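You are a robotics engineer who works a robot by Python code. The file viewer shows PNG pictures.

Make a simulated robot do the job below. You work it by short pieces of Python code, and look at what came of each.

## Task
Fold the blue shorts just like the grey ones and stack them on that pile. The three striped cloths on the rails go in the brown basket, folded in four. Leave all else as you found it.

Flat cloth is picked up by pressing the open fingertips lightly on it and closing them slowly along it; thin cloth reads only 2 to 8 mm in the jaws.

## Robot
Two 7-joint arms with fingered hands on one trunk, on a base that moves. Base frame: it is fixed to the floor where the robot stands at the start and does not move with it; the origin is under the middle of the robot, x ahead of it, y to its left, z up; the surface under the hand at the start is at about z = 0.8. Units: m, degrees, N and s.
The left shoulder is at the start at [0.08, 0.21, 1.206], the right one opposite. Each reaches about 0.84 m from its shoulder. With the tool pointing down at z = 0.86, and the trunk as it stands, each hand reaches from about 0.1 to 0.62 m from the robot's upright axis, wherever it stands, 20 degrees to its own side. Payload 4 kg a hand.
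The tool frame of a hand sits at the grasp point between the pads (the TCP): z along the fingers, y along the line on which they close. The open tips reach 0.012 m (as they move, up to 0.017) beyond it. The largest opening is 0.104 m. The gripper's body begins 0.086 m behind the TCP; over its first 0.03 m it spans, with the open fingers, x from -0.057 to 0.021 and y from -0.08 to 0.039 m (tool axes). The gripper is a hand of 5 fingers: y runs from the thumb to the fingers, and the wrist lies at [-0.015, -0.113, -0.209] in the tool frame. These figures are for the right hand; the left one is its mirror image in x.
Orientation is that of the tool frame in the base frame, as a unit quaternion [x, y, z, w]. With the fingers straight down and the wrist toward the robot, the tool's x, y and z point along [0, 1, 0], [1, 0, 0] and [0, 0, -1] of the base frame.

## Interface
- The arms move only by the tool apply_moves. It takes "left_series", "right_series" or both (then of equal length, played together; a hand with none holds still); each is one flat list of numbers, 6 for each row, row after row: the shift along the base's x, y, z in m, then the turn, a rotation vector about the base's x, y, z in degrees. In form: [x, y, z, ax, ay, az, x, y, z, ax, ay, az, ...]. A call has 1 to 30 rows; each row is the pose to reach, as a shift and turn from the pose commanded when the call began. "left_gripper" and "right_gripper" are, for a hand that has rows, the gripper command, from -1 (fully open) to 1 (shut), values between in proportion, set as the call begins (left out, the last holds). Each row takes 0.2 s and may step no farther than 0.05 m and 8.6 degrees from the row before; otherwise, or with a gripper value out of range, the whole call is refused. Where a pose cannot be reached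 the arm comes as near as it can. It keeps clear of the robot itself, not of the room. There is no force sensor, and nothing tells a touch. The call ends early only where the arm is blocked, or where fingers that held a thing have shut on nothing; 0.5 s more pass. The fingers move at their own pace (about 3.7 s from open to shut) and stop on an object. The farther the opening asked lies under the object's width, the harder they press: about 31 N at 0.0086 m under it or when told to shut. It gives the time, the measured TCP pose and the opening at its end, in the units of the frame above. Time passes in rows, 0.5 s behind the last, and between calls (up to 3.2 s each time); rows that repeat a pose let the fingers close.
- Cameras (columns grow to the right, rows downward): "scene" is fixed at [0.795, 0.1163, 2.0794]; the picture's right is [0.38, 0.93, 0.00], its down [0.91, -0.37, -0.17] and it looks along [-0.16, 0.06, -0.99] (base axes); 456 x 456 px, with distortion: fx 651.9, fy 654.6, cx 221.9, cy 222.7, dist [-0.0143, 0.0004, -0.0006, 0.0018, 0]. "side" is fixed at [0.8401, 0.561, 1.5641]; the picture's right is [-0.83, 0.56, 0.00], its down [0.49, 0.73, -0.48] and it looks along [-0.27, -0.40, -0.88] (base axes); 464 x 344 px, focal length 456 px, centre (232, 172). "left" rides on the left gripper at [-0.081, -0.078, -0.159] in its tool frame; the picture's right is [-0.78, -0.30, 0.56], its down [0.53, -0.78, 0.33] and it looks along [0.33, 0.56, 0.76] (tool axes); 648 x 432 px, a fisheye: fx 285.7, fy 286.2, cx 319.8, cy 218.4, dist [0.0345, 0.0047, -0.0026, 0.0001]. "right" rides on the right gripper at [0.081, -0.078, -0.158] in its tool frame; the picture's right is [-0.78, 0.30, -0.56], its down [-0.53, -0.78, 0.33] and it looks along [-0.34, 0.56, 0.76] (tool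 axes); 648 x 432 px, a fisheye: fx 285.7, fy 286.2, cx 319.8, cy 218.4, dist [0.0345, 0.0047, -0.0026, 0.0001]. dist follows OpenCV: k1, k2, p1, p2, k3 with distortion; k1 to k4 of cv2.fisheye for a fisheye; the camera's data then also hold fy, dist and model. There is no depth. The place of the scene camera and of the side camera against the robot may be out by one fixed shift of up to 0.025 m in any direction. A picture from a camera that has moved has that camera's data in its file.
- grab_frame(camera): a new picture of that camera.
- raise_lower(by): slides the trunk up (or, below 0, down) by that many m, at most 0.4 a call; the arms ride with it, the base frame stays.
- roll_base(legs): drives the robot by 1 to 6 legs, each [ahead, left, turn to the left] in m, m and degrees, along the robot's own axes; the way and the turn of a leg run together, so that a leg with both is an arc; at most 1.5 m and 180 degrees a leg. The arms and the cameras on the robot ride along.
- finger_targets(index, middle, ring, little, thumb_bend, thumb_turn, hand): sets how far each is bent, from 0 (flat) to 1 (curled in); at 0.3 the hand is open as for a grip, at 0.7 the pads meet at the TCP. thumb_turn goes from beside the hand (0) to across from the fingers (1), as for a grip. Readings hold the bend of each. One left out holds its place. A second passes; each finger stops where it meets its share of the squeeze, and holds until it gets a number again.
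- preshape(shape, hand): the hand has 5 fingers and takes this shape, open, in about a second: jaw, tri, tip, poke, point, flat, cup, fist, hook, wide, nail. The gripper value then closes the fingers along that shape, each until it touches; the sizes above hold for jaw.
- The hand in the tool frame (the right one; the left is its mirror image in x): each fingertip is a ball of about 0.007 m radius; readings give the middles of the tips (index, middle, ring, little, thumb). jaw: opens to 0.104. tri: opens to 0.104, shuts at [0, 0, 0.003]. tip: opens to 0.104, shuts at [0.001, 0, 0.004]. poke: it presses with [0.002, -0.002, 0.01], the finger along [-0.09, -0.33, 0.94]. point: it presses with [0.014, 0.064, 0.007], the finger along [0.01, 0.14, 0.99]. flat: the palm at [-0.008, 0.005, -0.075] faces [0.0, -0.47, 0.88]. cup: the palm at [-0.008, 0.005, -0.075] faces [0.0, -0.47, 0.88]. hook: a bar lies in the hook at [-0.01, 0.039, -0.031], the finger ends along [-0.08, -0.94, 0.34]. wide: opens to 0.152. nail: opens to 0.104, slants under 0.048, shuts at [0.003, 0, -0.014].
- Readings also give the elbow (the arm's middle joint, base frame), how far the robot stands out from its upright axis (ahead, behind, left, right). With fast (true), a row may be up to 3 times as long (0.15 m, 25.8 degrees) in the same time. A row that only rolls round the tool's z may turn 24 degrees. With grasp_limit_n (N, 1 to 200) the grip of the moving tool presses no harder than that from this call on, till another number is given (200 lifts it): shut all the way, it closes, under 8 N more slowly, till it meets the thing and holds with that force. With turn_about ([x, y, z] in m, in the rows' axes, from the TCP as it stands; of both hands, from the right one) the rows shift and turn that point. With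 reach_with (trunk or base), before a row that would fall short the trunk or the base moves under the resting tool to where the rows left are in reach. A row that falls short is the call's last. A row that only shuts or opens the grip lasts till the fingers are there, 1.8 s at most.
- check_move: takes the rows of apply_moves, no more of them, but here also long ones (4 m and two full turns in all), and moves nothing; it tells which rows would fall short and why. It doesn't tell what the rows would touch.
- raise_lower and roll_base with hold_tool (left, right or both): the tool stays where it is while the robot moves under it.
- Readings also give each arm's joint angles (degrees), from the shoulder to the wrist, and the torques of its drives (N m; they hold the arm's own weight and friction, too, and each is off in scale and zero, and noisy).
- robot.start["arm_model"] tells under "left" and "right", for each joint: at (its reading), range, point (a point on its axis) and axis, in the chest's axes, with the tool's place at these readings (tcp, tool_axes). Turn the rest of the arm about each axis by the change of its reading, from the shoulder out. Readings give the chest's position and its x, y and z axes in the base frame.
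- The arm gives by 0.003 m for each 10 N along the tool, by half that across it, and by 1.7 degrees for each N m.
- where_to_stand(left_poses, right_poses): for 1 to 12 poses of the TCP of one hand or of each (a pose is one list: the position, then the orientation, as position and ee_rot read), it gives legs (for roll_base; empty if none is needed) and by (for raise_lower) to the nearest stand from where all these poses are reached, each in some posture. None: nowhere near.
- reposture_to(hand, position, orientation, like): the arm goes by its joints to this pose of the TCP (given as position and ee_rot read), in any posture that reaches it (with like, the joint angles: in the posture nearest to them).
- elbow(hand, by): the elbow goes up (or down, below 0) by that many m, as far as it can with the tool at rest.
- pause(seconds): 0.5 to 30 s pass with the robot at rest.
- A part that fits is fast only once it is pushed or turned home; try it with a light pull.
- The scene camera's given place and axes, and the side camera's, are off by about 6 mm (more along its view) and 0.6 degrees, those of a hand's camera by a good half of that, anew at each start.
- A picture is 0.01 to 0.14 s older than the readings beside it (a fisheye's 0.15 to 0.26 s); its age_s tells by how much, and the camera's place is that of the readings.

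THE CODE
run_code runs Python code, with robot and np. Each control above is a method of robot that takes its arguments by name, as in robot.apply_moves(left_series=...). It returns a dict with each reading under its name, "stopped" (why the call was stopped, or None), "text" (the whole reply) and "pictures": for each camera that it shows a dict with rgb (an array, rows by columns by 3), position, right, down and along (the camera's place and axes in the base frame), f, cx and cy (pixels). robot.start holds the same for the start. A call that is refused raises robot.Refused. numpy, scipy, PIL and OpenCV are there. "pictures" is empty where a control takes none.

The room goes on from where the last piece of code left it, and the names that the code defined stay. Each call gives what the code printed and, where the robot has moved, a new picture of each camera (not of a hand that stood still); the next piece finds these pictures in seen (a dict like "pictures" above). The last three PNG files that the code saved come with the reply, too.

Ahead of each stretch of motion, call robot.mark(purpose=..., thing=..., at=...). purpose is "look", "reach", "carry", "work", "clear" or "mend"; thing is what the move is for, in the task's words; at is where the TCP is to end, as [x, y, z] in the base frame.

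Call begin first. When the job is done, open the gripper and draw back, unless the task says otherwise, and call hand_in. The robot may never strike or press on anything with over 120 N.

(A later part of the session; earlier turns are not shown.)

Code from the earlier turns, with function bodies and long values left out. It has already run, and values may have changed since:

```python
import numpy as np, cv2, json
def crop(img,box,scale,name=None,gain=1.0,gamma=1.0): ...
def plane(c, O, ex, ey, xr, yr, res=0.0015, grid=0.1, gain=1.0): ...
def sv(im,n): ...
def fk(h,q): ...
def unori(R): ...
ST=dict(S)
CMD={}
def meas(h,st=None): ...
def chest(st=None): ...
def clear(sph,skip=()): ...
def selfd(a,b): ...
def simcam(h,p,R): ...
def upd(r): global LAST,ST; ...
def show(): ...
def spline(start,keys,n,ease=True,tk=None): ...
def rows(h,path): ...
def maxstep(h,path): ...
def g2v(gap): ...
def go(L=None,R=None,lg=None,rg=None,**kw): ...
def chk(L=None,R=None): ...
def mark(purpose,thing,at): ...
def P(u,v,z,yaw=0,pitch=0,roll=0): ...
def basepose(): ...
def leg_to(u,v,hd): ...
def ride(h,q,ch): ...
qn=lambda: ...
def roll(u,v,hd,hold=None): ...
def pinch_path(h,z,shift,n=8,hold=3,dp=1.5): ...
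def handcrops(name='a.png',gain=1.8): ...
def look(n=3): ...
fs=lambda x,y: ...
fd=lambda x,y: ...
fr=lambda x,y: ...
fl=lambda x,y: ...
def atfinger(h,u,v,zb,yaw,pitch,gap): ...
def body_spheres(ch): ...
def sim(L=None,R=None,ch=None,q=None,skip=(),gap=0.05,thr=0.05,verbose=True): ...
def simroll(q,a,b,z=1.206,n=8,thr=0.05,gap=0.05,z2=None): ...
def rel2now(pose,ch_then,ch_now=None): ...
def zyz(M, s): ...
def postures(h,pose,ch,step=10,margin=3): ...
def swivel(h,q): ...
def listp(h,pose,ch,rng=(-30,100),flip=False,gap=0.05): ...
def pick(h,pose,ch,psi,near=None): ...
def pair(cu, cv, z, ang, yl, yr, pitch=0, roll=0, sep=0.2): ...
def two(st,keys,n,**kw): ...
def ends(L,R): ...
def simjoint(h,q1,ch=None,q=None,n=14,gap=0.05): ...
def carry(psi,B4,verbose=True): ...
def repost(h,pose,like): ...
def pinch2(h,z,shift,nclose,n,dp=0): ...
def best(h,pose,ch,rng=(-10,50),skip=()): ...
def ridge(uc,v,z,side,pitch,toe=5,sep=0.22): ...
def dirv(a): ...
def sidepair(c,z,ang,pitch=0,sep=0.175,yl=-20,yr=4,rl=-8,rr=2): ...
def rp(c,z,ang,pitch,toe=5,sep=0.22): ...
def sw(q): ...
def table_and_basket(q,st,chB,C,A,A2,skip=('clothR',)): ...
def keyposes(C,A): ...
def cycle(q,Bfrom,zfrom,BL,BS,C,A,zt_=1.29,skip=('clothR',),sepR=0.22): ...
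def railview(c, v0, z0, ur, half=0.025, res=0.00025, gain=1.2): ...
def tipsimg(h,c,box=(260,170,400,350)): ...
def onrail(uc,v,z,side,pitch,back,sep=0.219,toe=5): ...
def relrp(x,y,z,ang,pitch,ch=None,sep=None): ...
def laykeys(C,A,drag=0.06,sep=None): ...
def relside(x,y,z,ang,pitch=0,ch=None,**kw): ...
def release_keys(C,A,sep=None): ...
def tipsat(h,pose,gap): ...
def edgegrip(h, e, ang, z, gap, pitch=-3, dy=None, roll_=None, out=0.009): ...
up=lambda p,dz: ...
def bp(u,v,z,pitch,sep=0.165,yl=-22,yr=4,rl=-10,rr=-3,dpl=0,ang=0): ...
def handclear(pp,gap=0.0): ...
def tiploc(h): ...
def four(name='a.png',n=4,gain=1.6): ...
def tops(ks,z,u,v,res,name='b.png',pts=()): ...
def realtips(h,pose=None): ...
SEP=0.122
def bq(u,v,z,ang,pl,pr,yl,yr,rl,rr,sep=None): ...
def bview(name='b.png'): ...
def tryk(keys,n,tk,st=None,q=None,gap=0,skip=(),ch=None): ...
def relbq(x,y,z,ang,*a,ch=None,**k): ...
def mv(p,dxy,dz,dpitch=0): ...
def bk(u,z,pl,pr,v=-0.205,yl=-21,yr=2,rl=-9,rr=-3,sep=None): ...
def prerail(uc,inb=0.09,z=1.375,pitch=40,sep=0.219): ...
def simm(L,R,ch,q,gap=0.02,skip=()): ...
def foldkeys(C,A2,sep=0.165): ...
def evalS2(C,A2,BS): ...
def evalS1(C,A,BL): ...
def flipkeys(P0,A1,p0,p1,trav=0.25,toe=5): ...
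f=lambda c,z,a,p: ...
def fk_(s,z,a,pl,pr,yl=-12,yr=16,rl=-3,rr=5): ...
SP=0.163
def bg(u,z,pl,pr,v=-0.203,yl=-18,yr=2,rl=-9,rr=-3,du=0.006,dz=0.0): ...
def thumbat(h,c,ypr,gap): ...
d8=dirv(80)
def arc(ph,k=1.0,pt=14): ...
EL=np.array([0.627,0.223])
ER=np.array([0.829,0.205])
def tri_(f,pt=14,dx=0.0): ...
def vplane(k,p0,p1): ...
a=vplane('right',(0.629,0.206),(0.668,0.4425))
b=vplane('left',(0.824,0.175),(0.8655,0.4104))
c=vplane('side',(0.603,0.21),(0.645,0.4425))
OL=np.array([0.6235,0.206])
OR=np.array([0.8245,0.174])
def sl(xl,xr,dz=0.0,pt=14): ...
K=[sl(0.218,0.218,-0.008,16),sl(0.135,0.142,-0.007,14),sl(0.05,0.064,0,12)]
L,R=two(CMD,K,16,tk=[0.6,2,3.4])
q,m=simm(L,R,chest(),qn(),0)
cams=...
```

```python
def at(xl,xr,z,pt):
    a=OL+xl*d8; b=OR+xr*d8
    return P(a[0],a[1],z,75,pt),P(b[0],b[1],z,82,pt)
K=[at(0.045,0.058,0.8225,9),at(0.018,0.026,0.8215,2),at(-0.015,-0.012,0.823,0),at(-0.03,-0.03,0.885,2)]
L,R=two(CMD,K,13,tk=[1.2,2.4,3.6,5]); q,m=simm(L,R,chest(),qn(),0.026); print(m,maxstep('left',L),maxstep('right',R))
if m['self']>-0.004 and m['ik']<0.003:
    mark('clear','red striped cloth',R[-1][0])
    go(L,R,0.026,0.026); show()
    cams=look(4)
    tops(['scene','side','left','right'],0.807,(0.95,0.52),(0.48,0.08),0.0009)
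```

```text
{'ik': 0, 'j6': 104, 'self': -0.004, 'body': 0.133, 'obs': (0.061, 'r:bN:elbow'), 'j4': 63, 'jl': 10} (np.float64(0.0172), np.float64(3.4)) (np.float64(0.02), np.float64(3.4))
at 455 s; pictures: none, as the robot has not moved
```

```python
def at(xl,xr,z,pt):
    a=OL+xl*d8; b=OR+xr*d8
    return P(a[0],a[1],z,72,pt),P(b[0],b[1],z,84,pt)
K=[at(0.045,0.058,0.8225,9),at(0.018,0.026,0.8215,2),at(-0.015,-0.012,0.823,1),at(-0.025,-0.025,0.885,3)]
L,R=two(CMD,K,13,tk=[1.2,2.4,3.6,5]); q,m=simm(L,R,chest(),qn(),0.026); print(m,maxstep('left',L),maxstep('right',R))
if m['self']>-0.003 and m['ik']<0.003:
    mark('clear','red striped cloth',R[-1][0])
    go(L,R,0.026,0.026); show()
    cams=look(4)
    tops(['scene','side','left','right'],0.807,(0.95,0.52),(0.48,0.08),0.0009)
```

```text
{'ik': 0, 'j6': 101, 'self': 0.005, 'body': 0.132, 'obs': (0.061, 'r:bN:elbow'), 'j4': 62, 'jl': 13} (np.float64(0.0176), np.float64(3.4)) (np.float64(0.0203), np.float64(3.4))
left p [0.6195 0.1812 0.8847] ypr [72.1  3.1  0.3] err [ 0.0003 -0.0002 -0.0003] gap 0.027 elbow [0.298 0.168 0.997] q [-52.3, 17.5, -8.0, 86.5, -38.8, -102.3, 82.8]
right p [0.8207 0.1499 0.8845] ypr [84.1  2.9 -0.1] err [ 0.0006  0.0005 -0.0005] gap 0.027 elbow [ 0.553 -0.08   1.   ] q [-3.2, 19.5, 20.8, 85.1, 27.8, -83.4, -60.2]
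chest [ 0.304 -0.031  1.289] hd 40.0 t 457.9 out [0.58, 0.27, 0.3, 0.35]
at 458 s; pictures: scene, right, left, side, b.png
```

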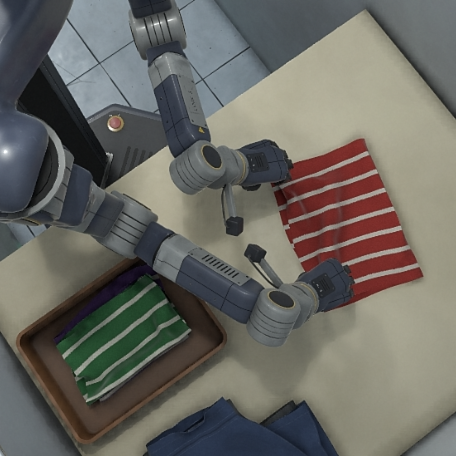

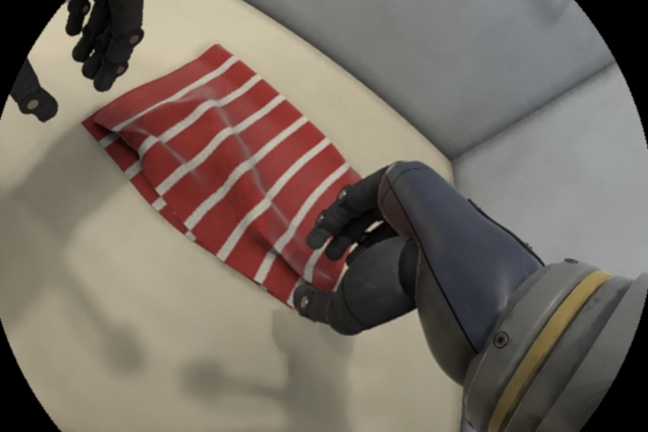

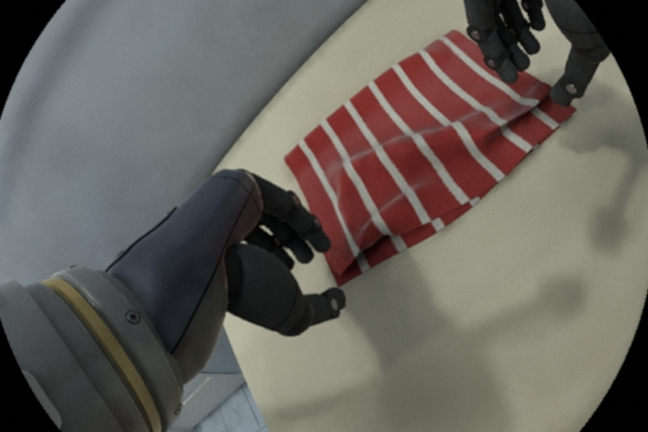

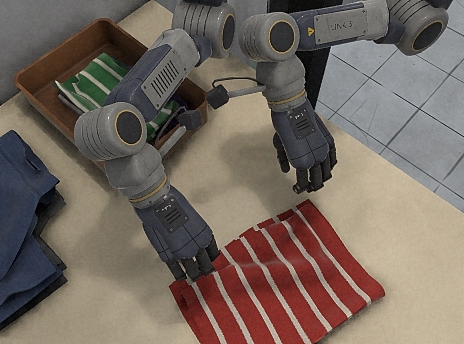

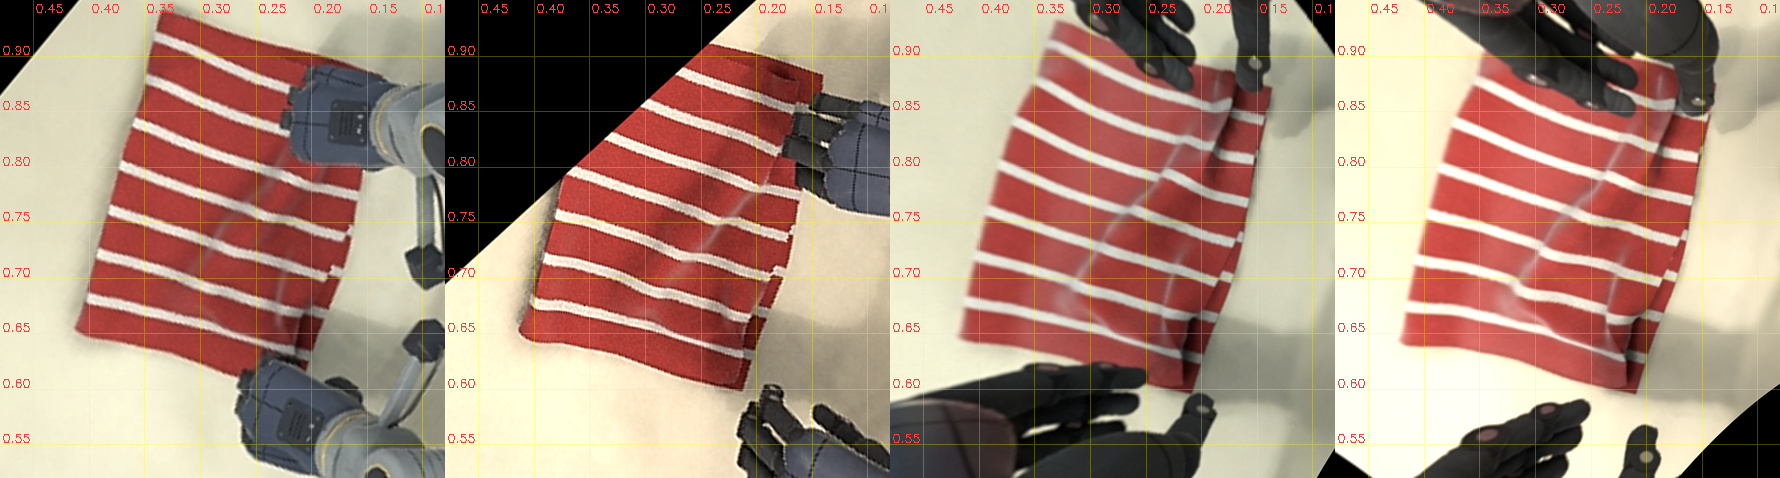

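```python
BS=(0.235,0.175,0)
K=[relbq(0.56,0,0.94,-16,2,2,-6,18,-1,7,sep=0.18)]
print([(p[0].round(3),unori(p[1]).round()) for p in K[0]])
L,R,q=tryk(K,12,[1],gap=0.04)
simroll(q,basepose(),BS,1.289,10,gap=0.04);
print(SP,SEP)
```

```text
[(array([0.695, 0.411, 0.939]), array([18.,  2., -1.])), (array([0.769, 0.246, 0.939]), array([42.,  2.,  7.]))]
(np.float64(0.0324), np.float64(7.1)) (np.float64(0.016), np.float64(5.5))
ikerr {'left': 0, 'right': 0} j6 {'left': 99, 'right': 82} self (-0.009, 'cam', 'cam', 4) body (0.135, 'elbow', 'col', 'left', 0)
  near {}
   left [-13.  30.   7.  81.   8. -73. -15.] elbow [0.348 0.237 1.02 ]
   right [-26.  20.  16.  95.  -4. -75.   9.] elbow [ 0.529 -0.063  1.001]
roll near {} {'left': (array([0.82 , 0.262, 0.94 ]), array([-22.,   2.,  -1.])), 'right': (array([0.77 , 0.088, 0.94 ]), array([2., 2., 7.]))}
0.163 0.122
at 458 s; pictures: none, as the robot has not moved
```

```python
K=[(P(0.645,0.30,0.92,44,2,0),P(0.81,0.19,0.92,68,2,3)),relbq(0.58,0,0.94,-16,2,2,-9,17,-2,5,sep=0.18)]
L,R=two(CMD,K,12,tk=[1,2]); q,m=simm(L,R,chest(),qn(),0.04); print(m,maxstep('left',L),maxstep('right',R))
if m['self']>-0.002 and m['ik']<0.003 and maxstep('left',L)[1]<8.6:
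    ch,ps=simroll(q,basepose(),BS,1.289,10,gap=0.04)
    mark('reach','red striped cloth',ps['left'][0])
    go(L,R,0.04,0.04); roll(*BS); show()
    cams=look(4)
    tops(['scene','side','left','right'],0.807,(1.0,0.56),(0.46,0.06),0.0009)
```

```text
{'ik': 0, 'j6': 100, 'self': 0.007, 'body': 0.135, 'obs': (0.062, 'r:bN:elbow'), 'j4': 74, 'jl': 14} (np.float64(0.0347), np.float64(7.6)) (np.float64(0.0173), np.float64(7.1))
roll near {} {'left': (array([0.84 , 0.262, 0.94 ]), array([-25.,   2.,  -2.])), 'right': (array([0.79 , 0.088, 0.94 ]), array([1., 2., 5.]))}
left p [0.8425 0.2618 0.9383] ypr [-25.5   1.9  -2.3] err [0. 0. 0.] gap 0.0387 elbow [0.463 0.352 1.03 ] q [-13.0, 34.1, 9.4, 74.9, 10.1, -72.7, -20.5]
right p [0.7912 0.0899 0.9384] ypr [0.7 1.9 5.2] err [0. 0. 0.] gap 0.0393 elbow [0.402 0.023 1.007] q [-27.0, 23.8, 17.5, 90.5, -7.6, -73.7, 8.3]
chest [0.238 0.183 1.289] hd -0.6 t 463.6 out [0.68, 0.27, 0.29, 0.3]
at 464 s; pictures: scene, right, left, side, b.png
```

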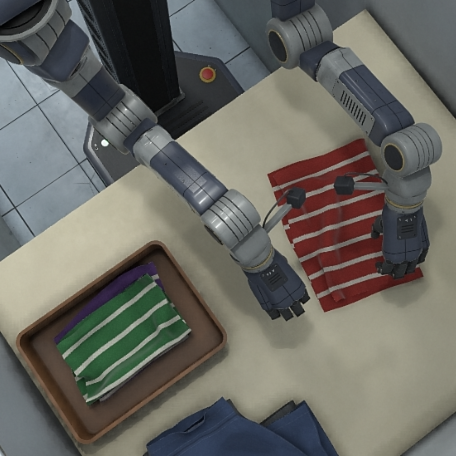

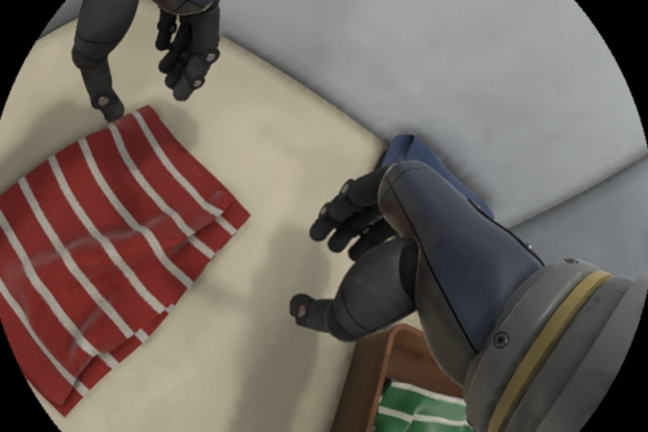

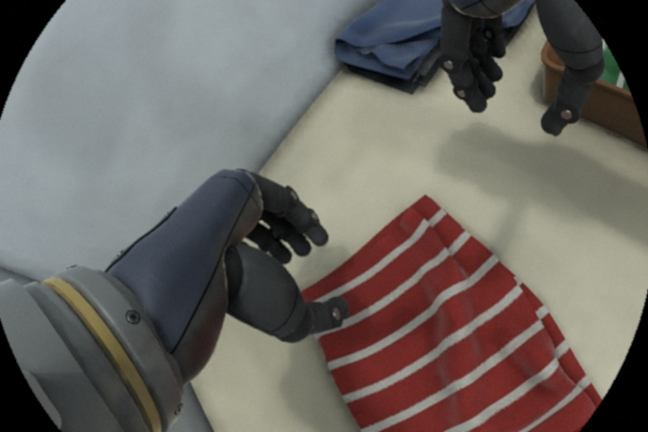

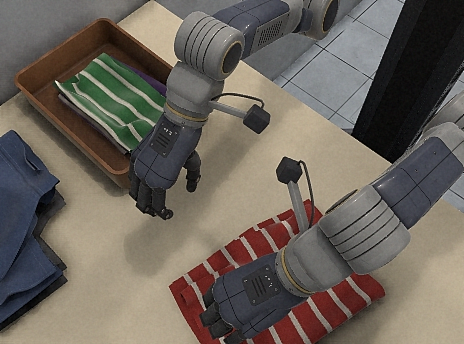

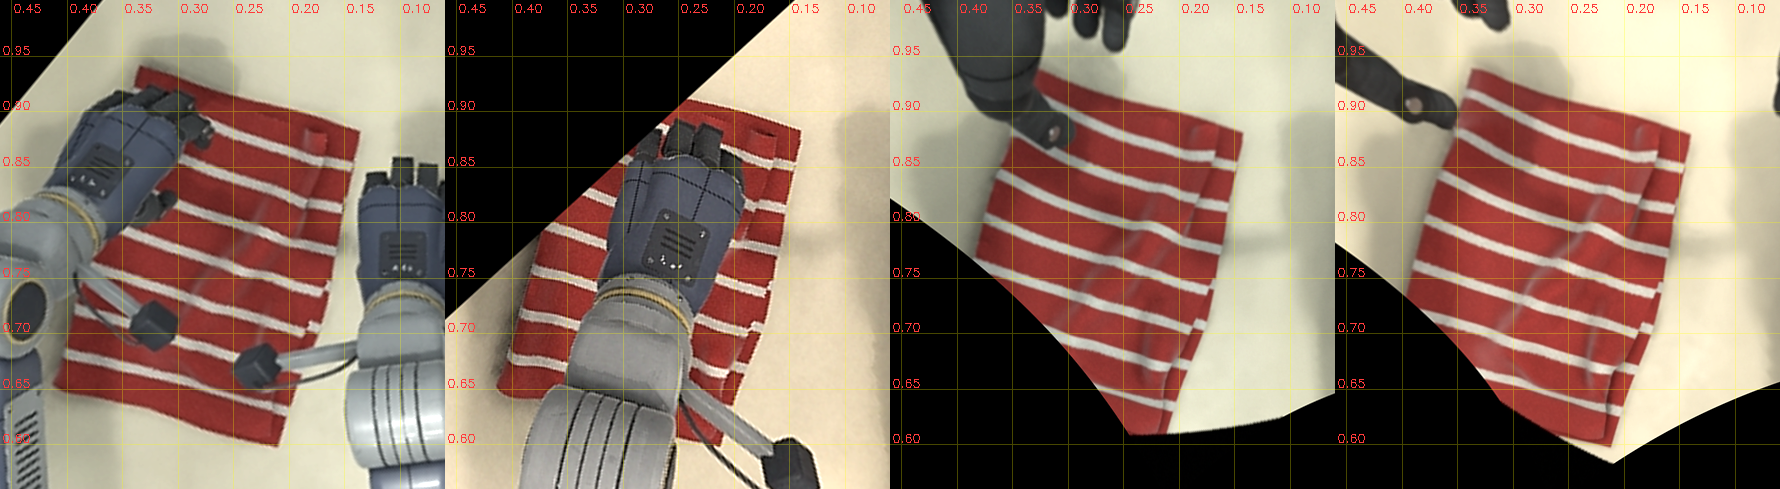

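```python
cams=look(8)
tops(['scene','side','left','right'],0.807,(0.95,0.78),(0.27,0.11),0.00035)
a=np.array(crop(cams['left']['rgb'],(370,180,510,290),6,None,1.9,0.8)); b=np.array(crop(cams['right']['rgb'],(140,170,280,280),6,None,1.7,0.8))
c=np.array(crop(cams['side']['rgb'],(155,240,295,344),6,None,1.7,0.8)); e=np.array(crop(cams['right']['rgb'],(20,320,160,424),6,None,1.7,0.8))
sv(np.vstack([np.hstack([a,b]),np.hstack([c,e])]),'a.png')
```

```text
at 464 s; pictures: b.png, a.png
```

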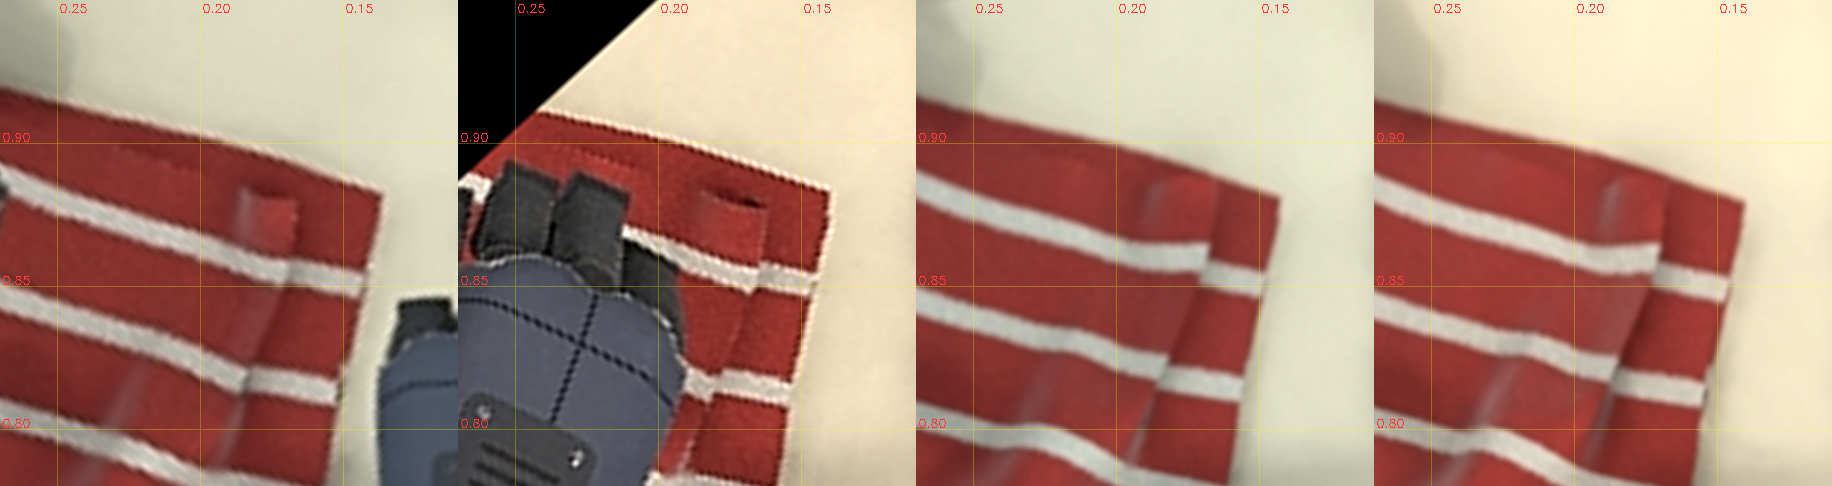

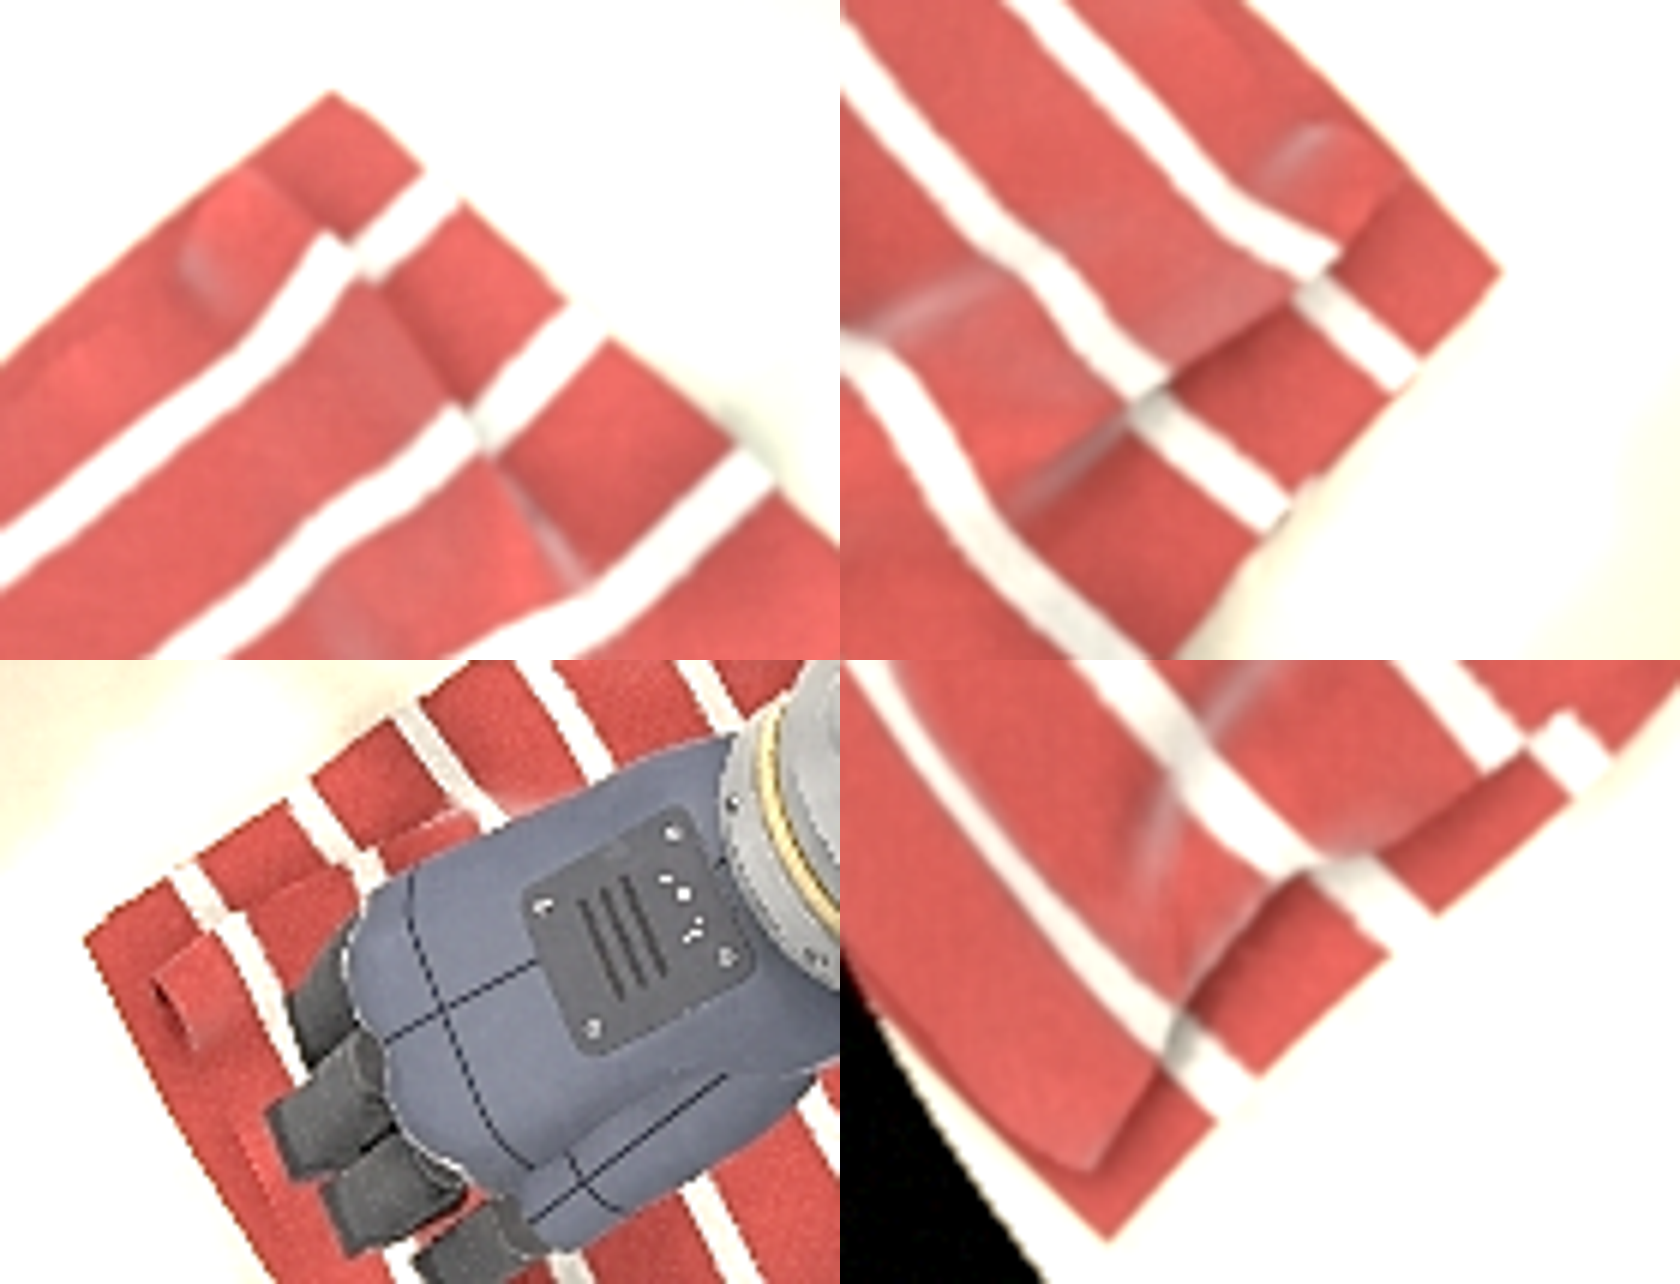

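```python
ANG=-16
eL=(0.931,0.313); eR=(0.8885,0.163)
gL=edgegrip('left',eL,ANG,0.809,0.039,-1.6,-12,-2,out=0.008); gR=edgegrip('right',eR,ANG,0.809,0.039,-1.6,15,2,out=0.008)
print(gL[0].round(3),gR[0].round(3),np.linalg.norm(gL[0]-gR[0]),handclear((gL,gR),0.039))
K=[(up(gL,0.035),up(gR,0.035)),(gL,gR)]
L,R,q=tryk(K,11,[2,3],gap=0.039); chk(L,R)
pts=list(tipsat('left',gL,0.039)[[0,1,2,4]])+list(tipsat('right',gR,0.039)[[0,1,2,4]])
print(np.array(pts).round(4))
tops(['scene','left','right'],0.804,(0.98,0.78),(0.37,0.09),0.0005,pts=pts)
```

```text
[0.914 0.312 0.809] [0.875 0.174 0.809] 0.1432426527068866 ((-0.025, 'cam', 'cam'), {})
(np.float64(0.0262), np.float64(1.0)) (np.float64(0.0313), np.float64(1.1))
ikerr {'left': 0, 'right': 0} j6 {'left': 71, 'right': 71} self (-0.025, 'cam', 'cam', 6) body (0.179, 'elbow', 'col', 'right', 0)
  near {}
   left [ -3.  50.  11.  24.  16. -46. -42.] elbow [0.535 0.373 1.083]
   right [-27.  44.  14.  36. -23. -45.  27.] elbow [0.483 0.062 1.059]
check: every row is in reach
[[0.934  0.2943 0.8045]
 [0.9419 0.3093 0.8039]
 [0.9505 0.3231 0.8073]
 [0.8892 0.325  0.8068]
 [0.9016 0.1798 0.8045]
 [0.9013 0.1628 0.8039]
 [0.9021 0.1467 0.8073]
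 [0.8476 0.1747 0.8068]]
at 464 s; pictures: scene, side, b.png
```

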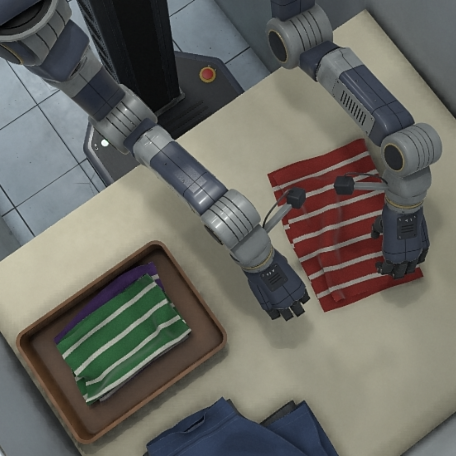

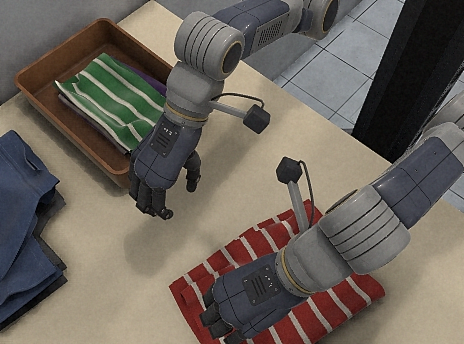

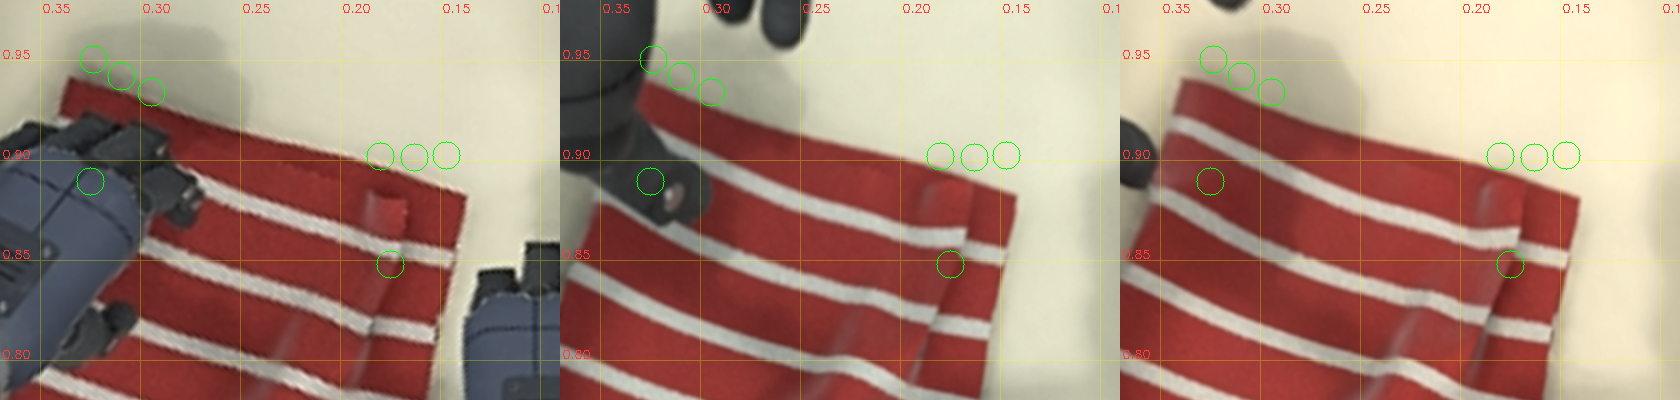

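```python
eL=(0.932,0.316); eR=(0.8872,0.159)
for dl,dr,rl,rr in [(-12,15,-4,4),(-13,16,-5,5),(-15,17,-4,4),(-12,15,-6,5)]:
    gL=edgegrip('left',eL,ANG,0.8092,0.039,-1.6,dl,rl,out=0.008); gR=edgegrip('right',eR,ANG,0.8092,0.039,-1.6,dr,rr,out=0.008)
    print(dl,dr,rl,rr,round(np.linalg.norm(gL[0]-gR[0]),3),handclear((gL,gR),0.039),tipsat('left',gL,0.039)[:,2].round(4),tipsat('right',gR,0.039)[:,2].round(4))
```

```text
-12 15 -4 4 0.151 ((-0.006, 'cam', 'cam'), {}) [0.8049 0.8037 0.8065 0.8194 0.807 ] [0.8049 0.8037 0.8065 0.8194 0.807 ]
-13 16 -5 5 0.15 ((0.002, 'cam', 'cam'), {}) [0.805  0.8035 0.8061 0.8187 0.807 ] [0.805  0.8035 0.8061 0.8187 0.807 ]
-15 17 -4 4 0.148 ((-0.0, 'cam', 'cam'), {}) [0.8049 0.8037 0.8065 0.8194 0.807 ] [0.8049 0.8037 0.8065 0.8194 0.807 ]
-12 15 -6 5 0.151 ((0.003, 'cam', 'cam'), {}) [0.8051 0.8033 0.8056 0.8179 0.807 ] [0.805  0.8035 0.8061 0.8187 0.807 ]
at 464 s; pictures: none, as the robot has not moved
```

```python
gL=edgegrip('left',eL,ANG,0.8094,0.039,-1.6,-13,-5,out=0.008); gR=edgegrip('right',eR,ANG,0.8094,0.039,-1.6,16,5,out=0.008)
K=[(up(gL,0.035),up(gR,0.035)),(gL,gR)]
L,R=two(CMD,K,11,tk=[2,3]); q,m=simm(L,R,chest(),qn(),0.039); print(m,maxstep('left',L),maxstep('right',R))
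if m['self']>-0.003 and m['ik']<0.003:
    mark('reach','red striped cloth',gL[0])
    go(L,R); show(); print(realtips('left').round(4),realtips('right').round(4))
    four('b.png')
    L=pinch2('left',0.810,0.018,7,9,dp=3.5); R=pinch2('right',0.810,0.018,7,9,dp=3.5)
    go(L,R,0,0); show(); print(ST['left_fingertips'],ST['right_fingertips']); four()
```

```text
{'ik': 0, 'j6': 71, 'self': 0.002, 'body': 0.179, 'obs': (0.058, 'l:railL:shoulder'), 'j4': 18, 'jl': 16} (np.float64(0.0265), np.float64(1.2)) (np.float64(0.0306), np.float64(0.8))
left p [0.9162 0.3146 0.813 ] ypr [-28.9  -1.2  -4.8] err [ 0.0015 -0.0001  0.0036] gap 0.0395 elbow [0.541 0.379 1.09 ] q [-1.4, 52.3, 11.9, 21.6, 19.5, -47.5, -44.9]
right p [0.8749 0.1708 0.8126] ypr [ 0.  -1.5  4.9] err [0.0007 0.0005 0.0032] gap 0.04 elbow [0.477 0.056 1.053] q [-26.4, 41.8, 14.3, 39.7, -17.7, -45.5, 22.0]
chest [0.237 0.182 1.289] hd -0.7 t 466.2 out [0.75, 0.27, 0.28, 0.3]
[[0.9366 0.2961 0.8088]
 [0.9441 0.3121 0.8079]
 [0.9543 0.3244 0.8106]
 [0.9636 0.3384 0.8202]
 [0.8919 0.3282 0.8107]] [[0.9022 0.1777 0.8079]
 [0.9023 0.1602 0.808 ]
 [0.903  0.1427 0.8101]
 [0.9038 0.1283 0.8204]
 [0.8466 0.1715 0.8103]]
left p [0.901  0.3227 0.8149] ypr [-28.8   2.3  -4.9] err [ 0.002  -0.0008  0.0049] gap 0.0 elbow [0.513 0.38  1.062] q [-1.5, 44.6, 13.4, 33.8, 22.9, -50.5, -47.7]
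right p [0.8585 0.1712 0.8161] ypr [-0.2  2.4  5.3] err [0.0023 0.0008 0.0061] gap 0.0 elbow [0.448 0.05  1.033] q [-28.8, 35.1, 14.1, 49.2, -18.2, -44.8, 24.1]
chest [0.236 0.182 1.289] hd -0.7 t 468.5 out [0.72, 0.27, 0.29, 0.3]
[[-0.0052, 0.0047, 0.0053], [0.0113, 0.0055, 0.0059], [0.0277, -0.0004, 0.0003], [0.0419, 0.0022, -0.0121], [-0.0018, -0.0097, 0.0045]] [[0.0069, 0.0066, 0.0047], [-0.0143, 0.0039, 0.0046], [-0.0282, 0.0, 0.0002], [-0.0435, 0.002, -0.0123], [0.0015, -0.0104, 0.005]]
at 469 s; pictures: scene, right, left, side, b.png, a.png
```

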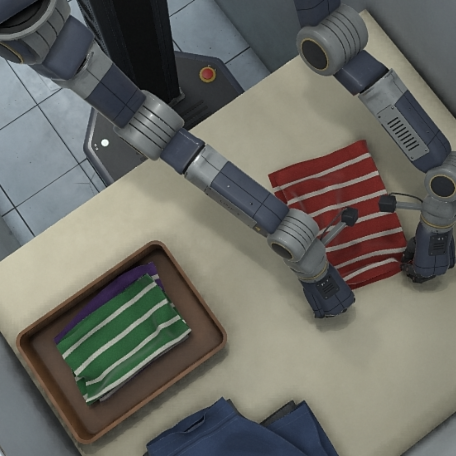

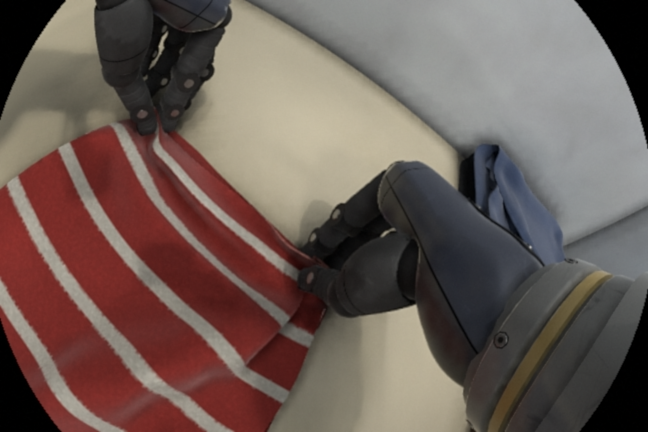

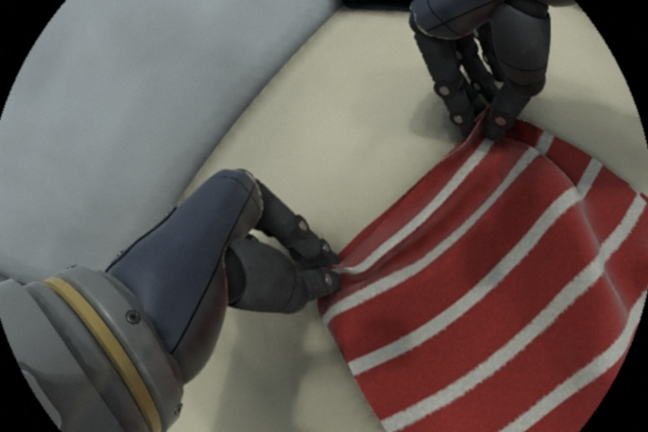

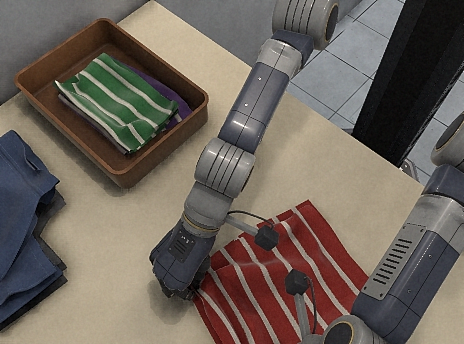

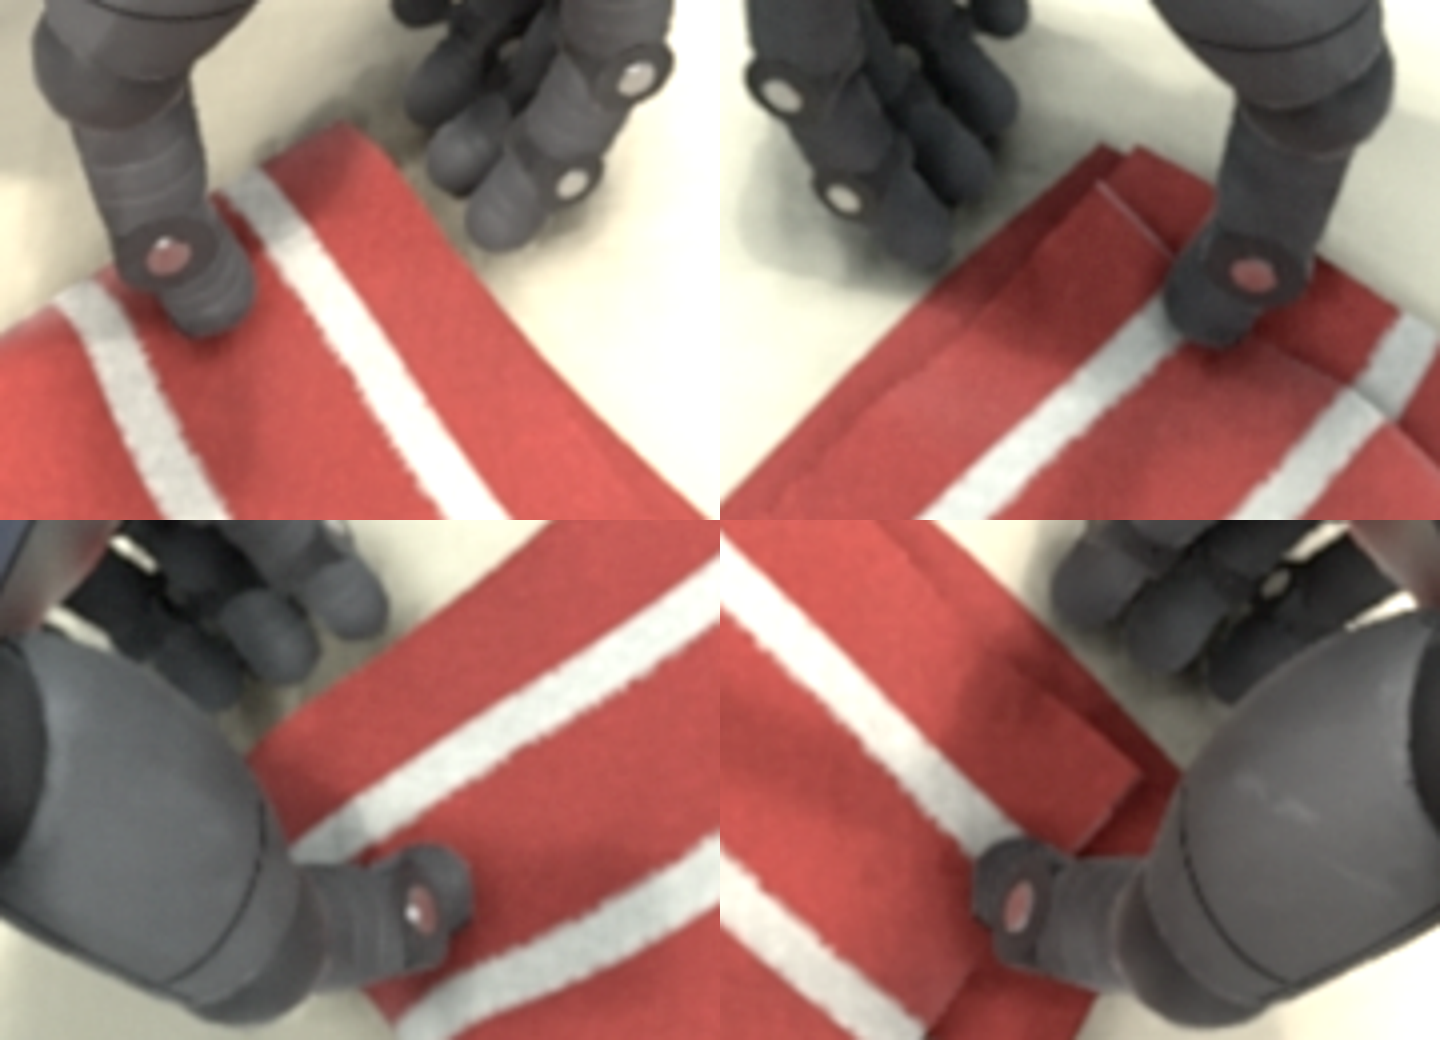

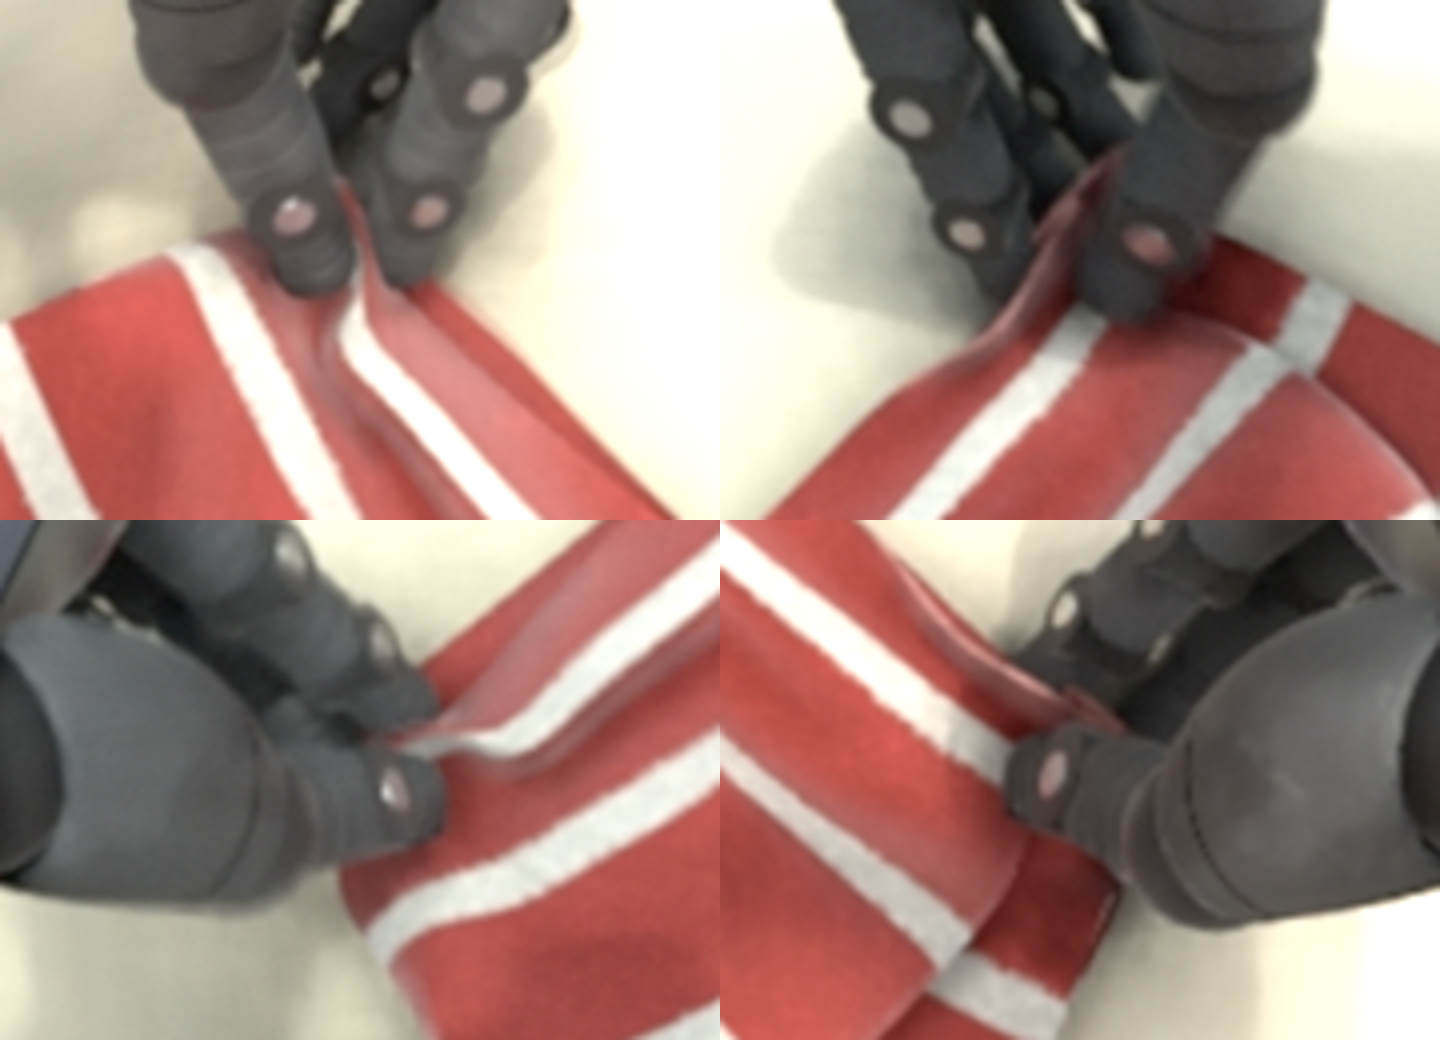

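```python
sL=meas('left')[0].copy(); sR=meas('right')[0].copy()
fL=np.array([0.676,0.379]); fR=np.array([0.631,0.228])
def fk_(f,z,pl,pr,yl=-28,yr=1,rl=-5,rr=5):
    a=sL[:2]*(1-f)+fL*f; b=sR[:2]*(1-f)+fR*f
    return P(a[0],a[1],z,yl,pl,rl),P(b[0],b[1],z,yr,pr,rr)
for pe in [(-17,-6),(-10,-4),(-5,-2),(0,0),(0,6)]:
    K=[fk_(0.1,0.85,1,2),fk_(0.5,0.915,pe[0]*0.5,pe[1]*0.5),fk_(1.0,0.831,*pe)]
    L,R=two(CMD,K,18,tk=[1,3,5.2]); q,m=simm(L,R,chest(),qn(),0); 
    a=K[-1]; sw_=[(P(a[0][0][0]-0.05,a[0][0][1]+0.012,0.832,-28,pe[0],-5),P(a[1][0][0]-0.05,a[1][0][1]+0.012,0.832,1,pe[1],5))]
    L2,R2=two(ends(L,R),sw_,4); q2,m2=simm(L2,R2,chest(),q,0.03)
    print(pe,m,q['left'].round(),q['right'].round()); print('    ',m2)
```

```text
(-17, -6) {'ik': 0, 'j6': 90, 'self': 0.008, 'body': 0.124, 'obs': (0.059, 'l:railL:shoulder'), 'j4': 33, 'jl': 24} [ -2.  12.  11.  88.  13. -86. -34.] [-52.   9.   8.  89. -19. -72.  46.]
     {'ik': 0, 'j6': 87, 'self': 0.01, 'body': 0.12, 'obs': (0.059, 'l:railL:shoulder'), 'j4': 89, 'jl': 27}
(-10, -4) {'ik': 0, 'j6': 87, 'self': 0.007, 'body': 0.123, 'obs': (0.059, 'l:railL:shoulder'), 'j4': 33, 'jl': 27} [ -2.   8.  14.  91.  19. -80. -38.] [-52.   7.   7.  90. -21. -70.  48.]
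     {'ik': 0, 'j6': 81, 'self': 0.007, 'body': 0.102, 'obs': (0.059, 'l:railL:shoulder'), 'j4': 90, 'jl': 33}
(-5, -2) {'ik': 0, 'j6': 84, 'self': 0.009, 'body': 0.123, 'obs': (0.059, 'l:railL:shoulder'), 'j4': 33, 'jl': 30} [ -1.   5.  15.  93.  23. -76. -41.] [-52.   6.   6.  90. -23. -69.  49.]
     {'ik': 0, 'j6': 76, 'self': 0.009, 'body': 0.09, 'obs': (0.059, 'l:railL:shoulder'), 'j4': 90, 'jl': 38}
(0, 0) {'ik': 0, 'j6': 81, 'self': 0.012, 'body': 0.113, 'obs': (0.059, 'l:railL:shoulder'), 'j4': 33, 'jl': 31} [ -1.   2.  16.  94.  29. -72. -45.] [-53.   5.   6.  90. -25. -67.  51.]
     {'ik': 0, 'j6': 72, 'self': 0.013, 'body': 0.08, 'obs': (0.059, 'l:railL:shoulder'), 'j4': 91, 'jl': 42}
(0, 6) {'ik': 0, 'j6': 81, 'self': 0.015, 'body': 0.113, 'obs': (0.059, 'l:railL:shoulder'), 'j4': 33, 'jl': 31} [ -1.   2.  16.  94.  29. -72. -45.] [-54.   2.   4.  91. -32. -63.  57.]
     {'ik': 0, 'j6': 72, 'self': 0.021, 'body': 0.08, 'obs': (0.059, 'l:railL:shoulder'), 'j4': 91, 'jl': 42}
at 469 s; pictures: none, as the robot has not moved
```

```python
K=[fk_(0.1,0.848,1,2),fk_(0.48,0.914,-1,1)]
L,R=two(CMD,K,9,tk=[1,3]); q,m=simm(L,R,chest(),qn(),0); print(m,maxstep('left',L),maxstep('right',R))
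if m['self']>-0.003 and m['ik']<0.003:
    mark('work','red striped cloth',L[-1][0])
    go(L,R); show(); print(ST['left_fingertips'],ST['right_fingertips']); four()
    cams=look(4)
    tops(['scene','side','left','right'],0.807,(1.0,0.56),(0.46,0.06),0.0009)
```

```text
{'ik': 0, 'j6': 80, 'self': 0.013, 'body': 0.154, 'obs': (0.059, 'l:railL:shoulder'), 'j4': 34, 'jl': 32} (np.float64(0.0268), np.float64(0.5)) (np.float64(0.027), np.float64(0.4))
left p [0.793  0.3498 0.9142] ypr [-27.8  -1.1  -4.7] err [0.     0.0001 0.0002] gap 0.0 elbow [0.433 0.381 1.012] q [-2.6, 26.7, 12.4, 82.1, 18.7, -81.0, -33.8]
right p [0.7493 0.1981 0.9142] ypr [0.9 1.2 5. ] err [-0.     -0.0004  0.0002] gap 0.0 elbow [0.383 0.035 1.004] q [-40.0, 22.2, 11.0, 87.1, -17.6, -72.5, 28.4]
chest [0.237 0.183 1.289] hd -0.6 t 472.0 out [0.61, 0.27, 0.3, 0.3]
[[-0.0053, 0.0038, 0.0054], [0.0053, 0.0066, 0.0052], [0.0277, -0.0004, 0.0003], [0.0419, 0.0022, -0.0121], [-0.0014, -0.008, 0.0035]] [[0.006, 0.0067, 0.0054], [-0.0122, 0.0034, 0.0055], [-0.0282, 0.0, 0.0002], [-0.0435, 0.002, -0.0123], [0.0014, -0.0093, 0.0028]]
at 472 s; pictures: scene, right, left, side, a.png, b.png
```

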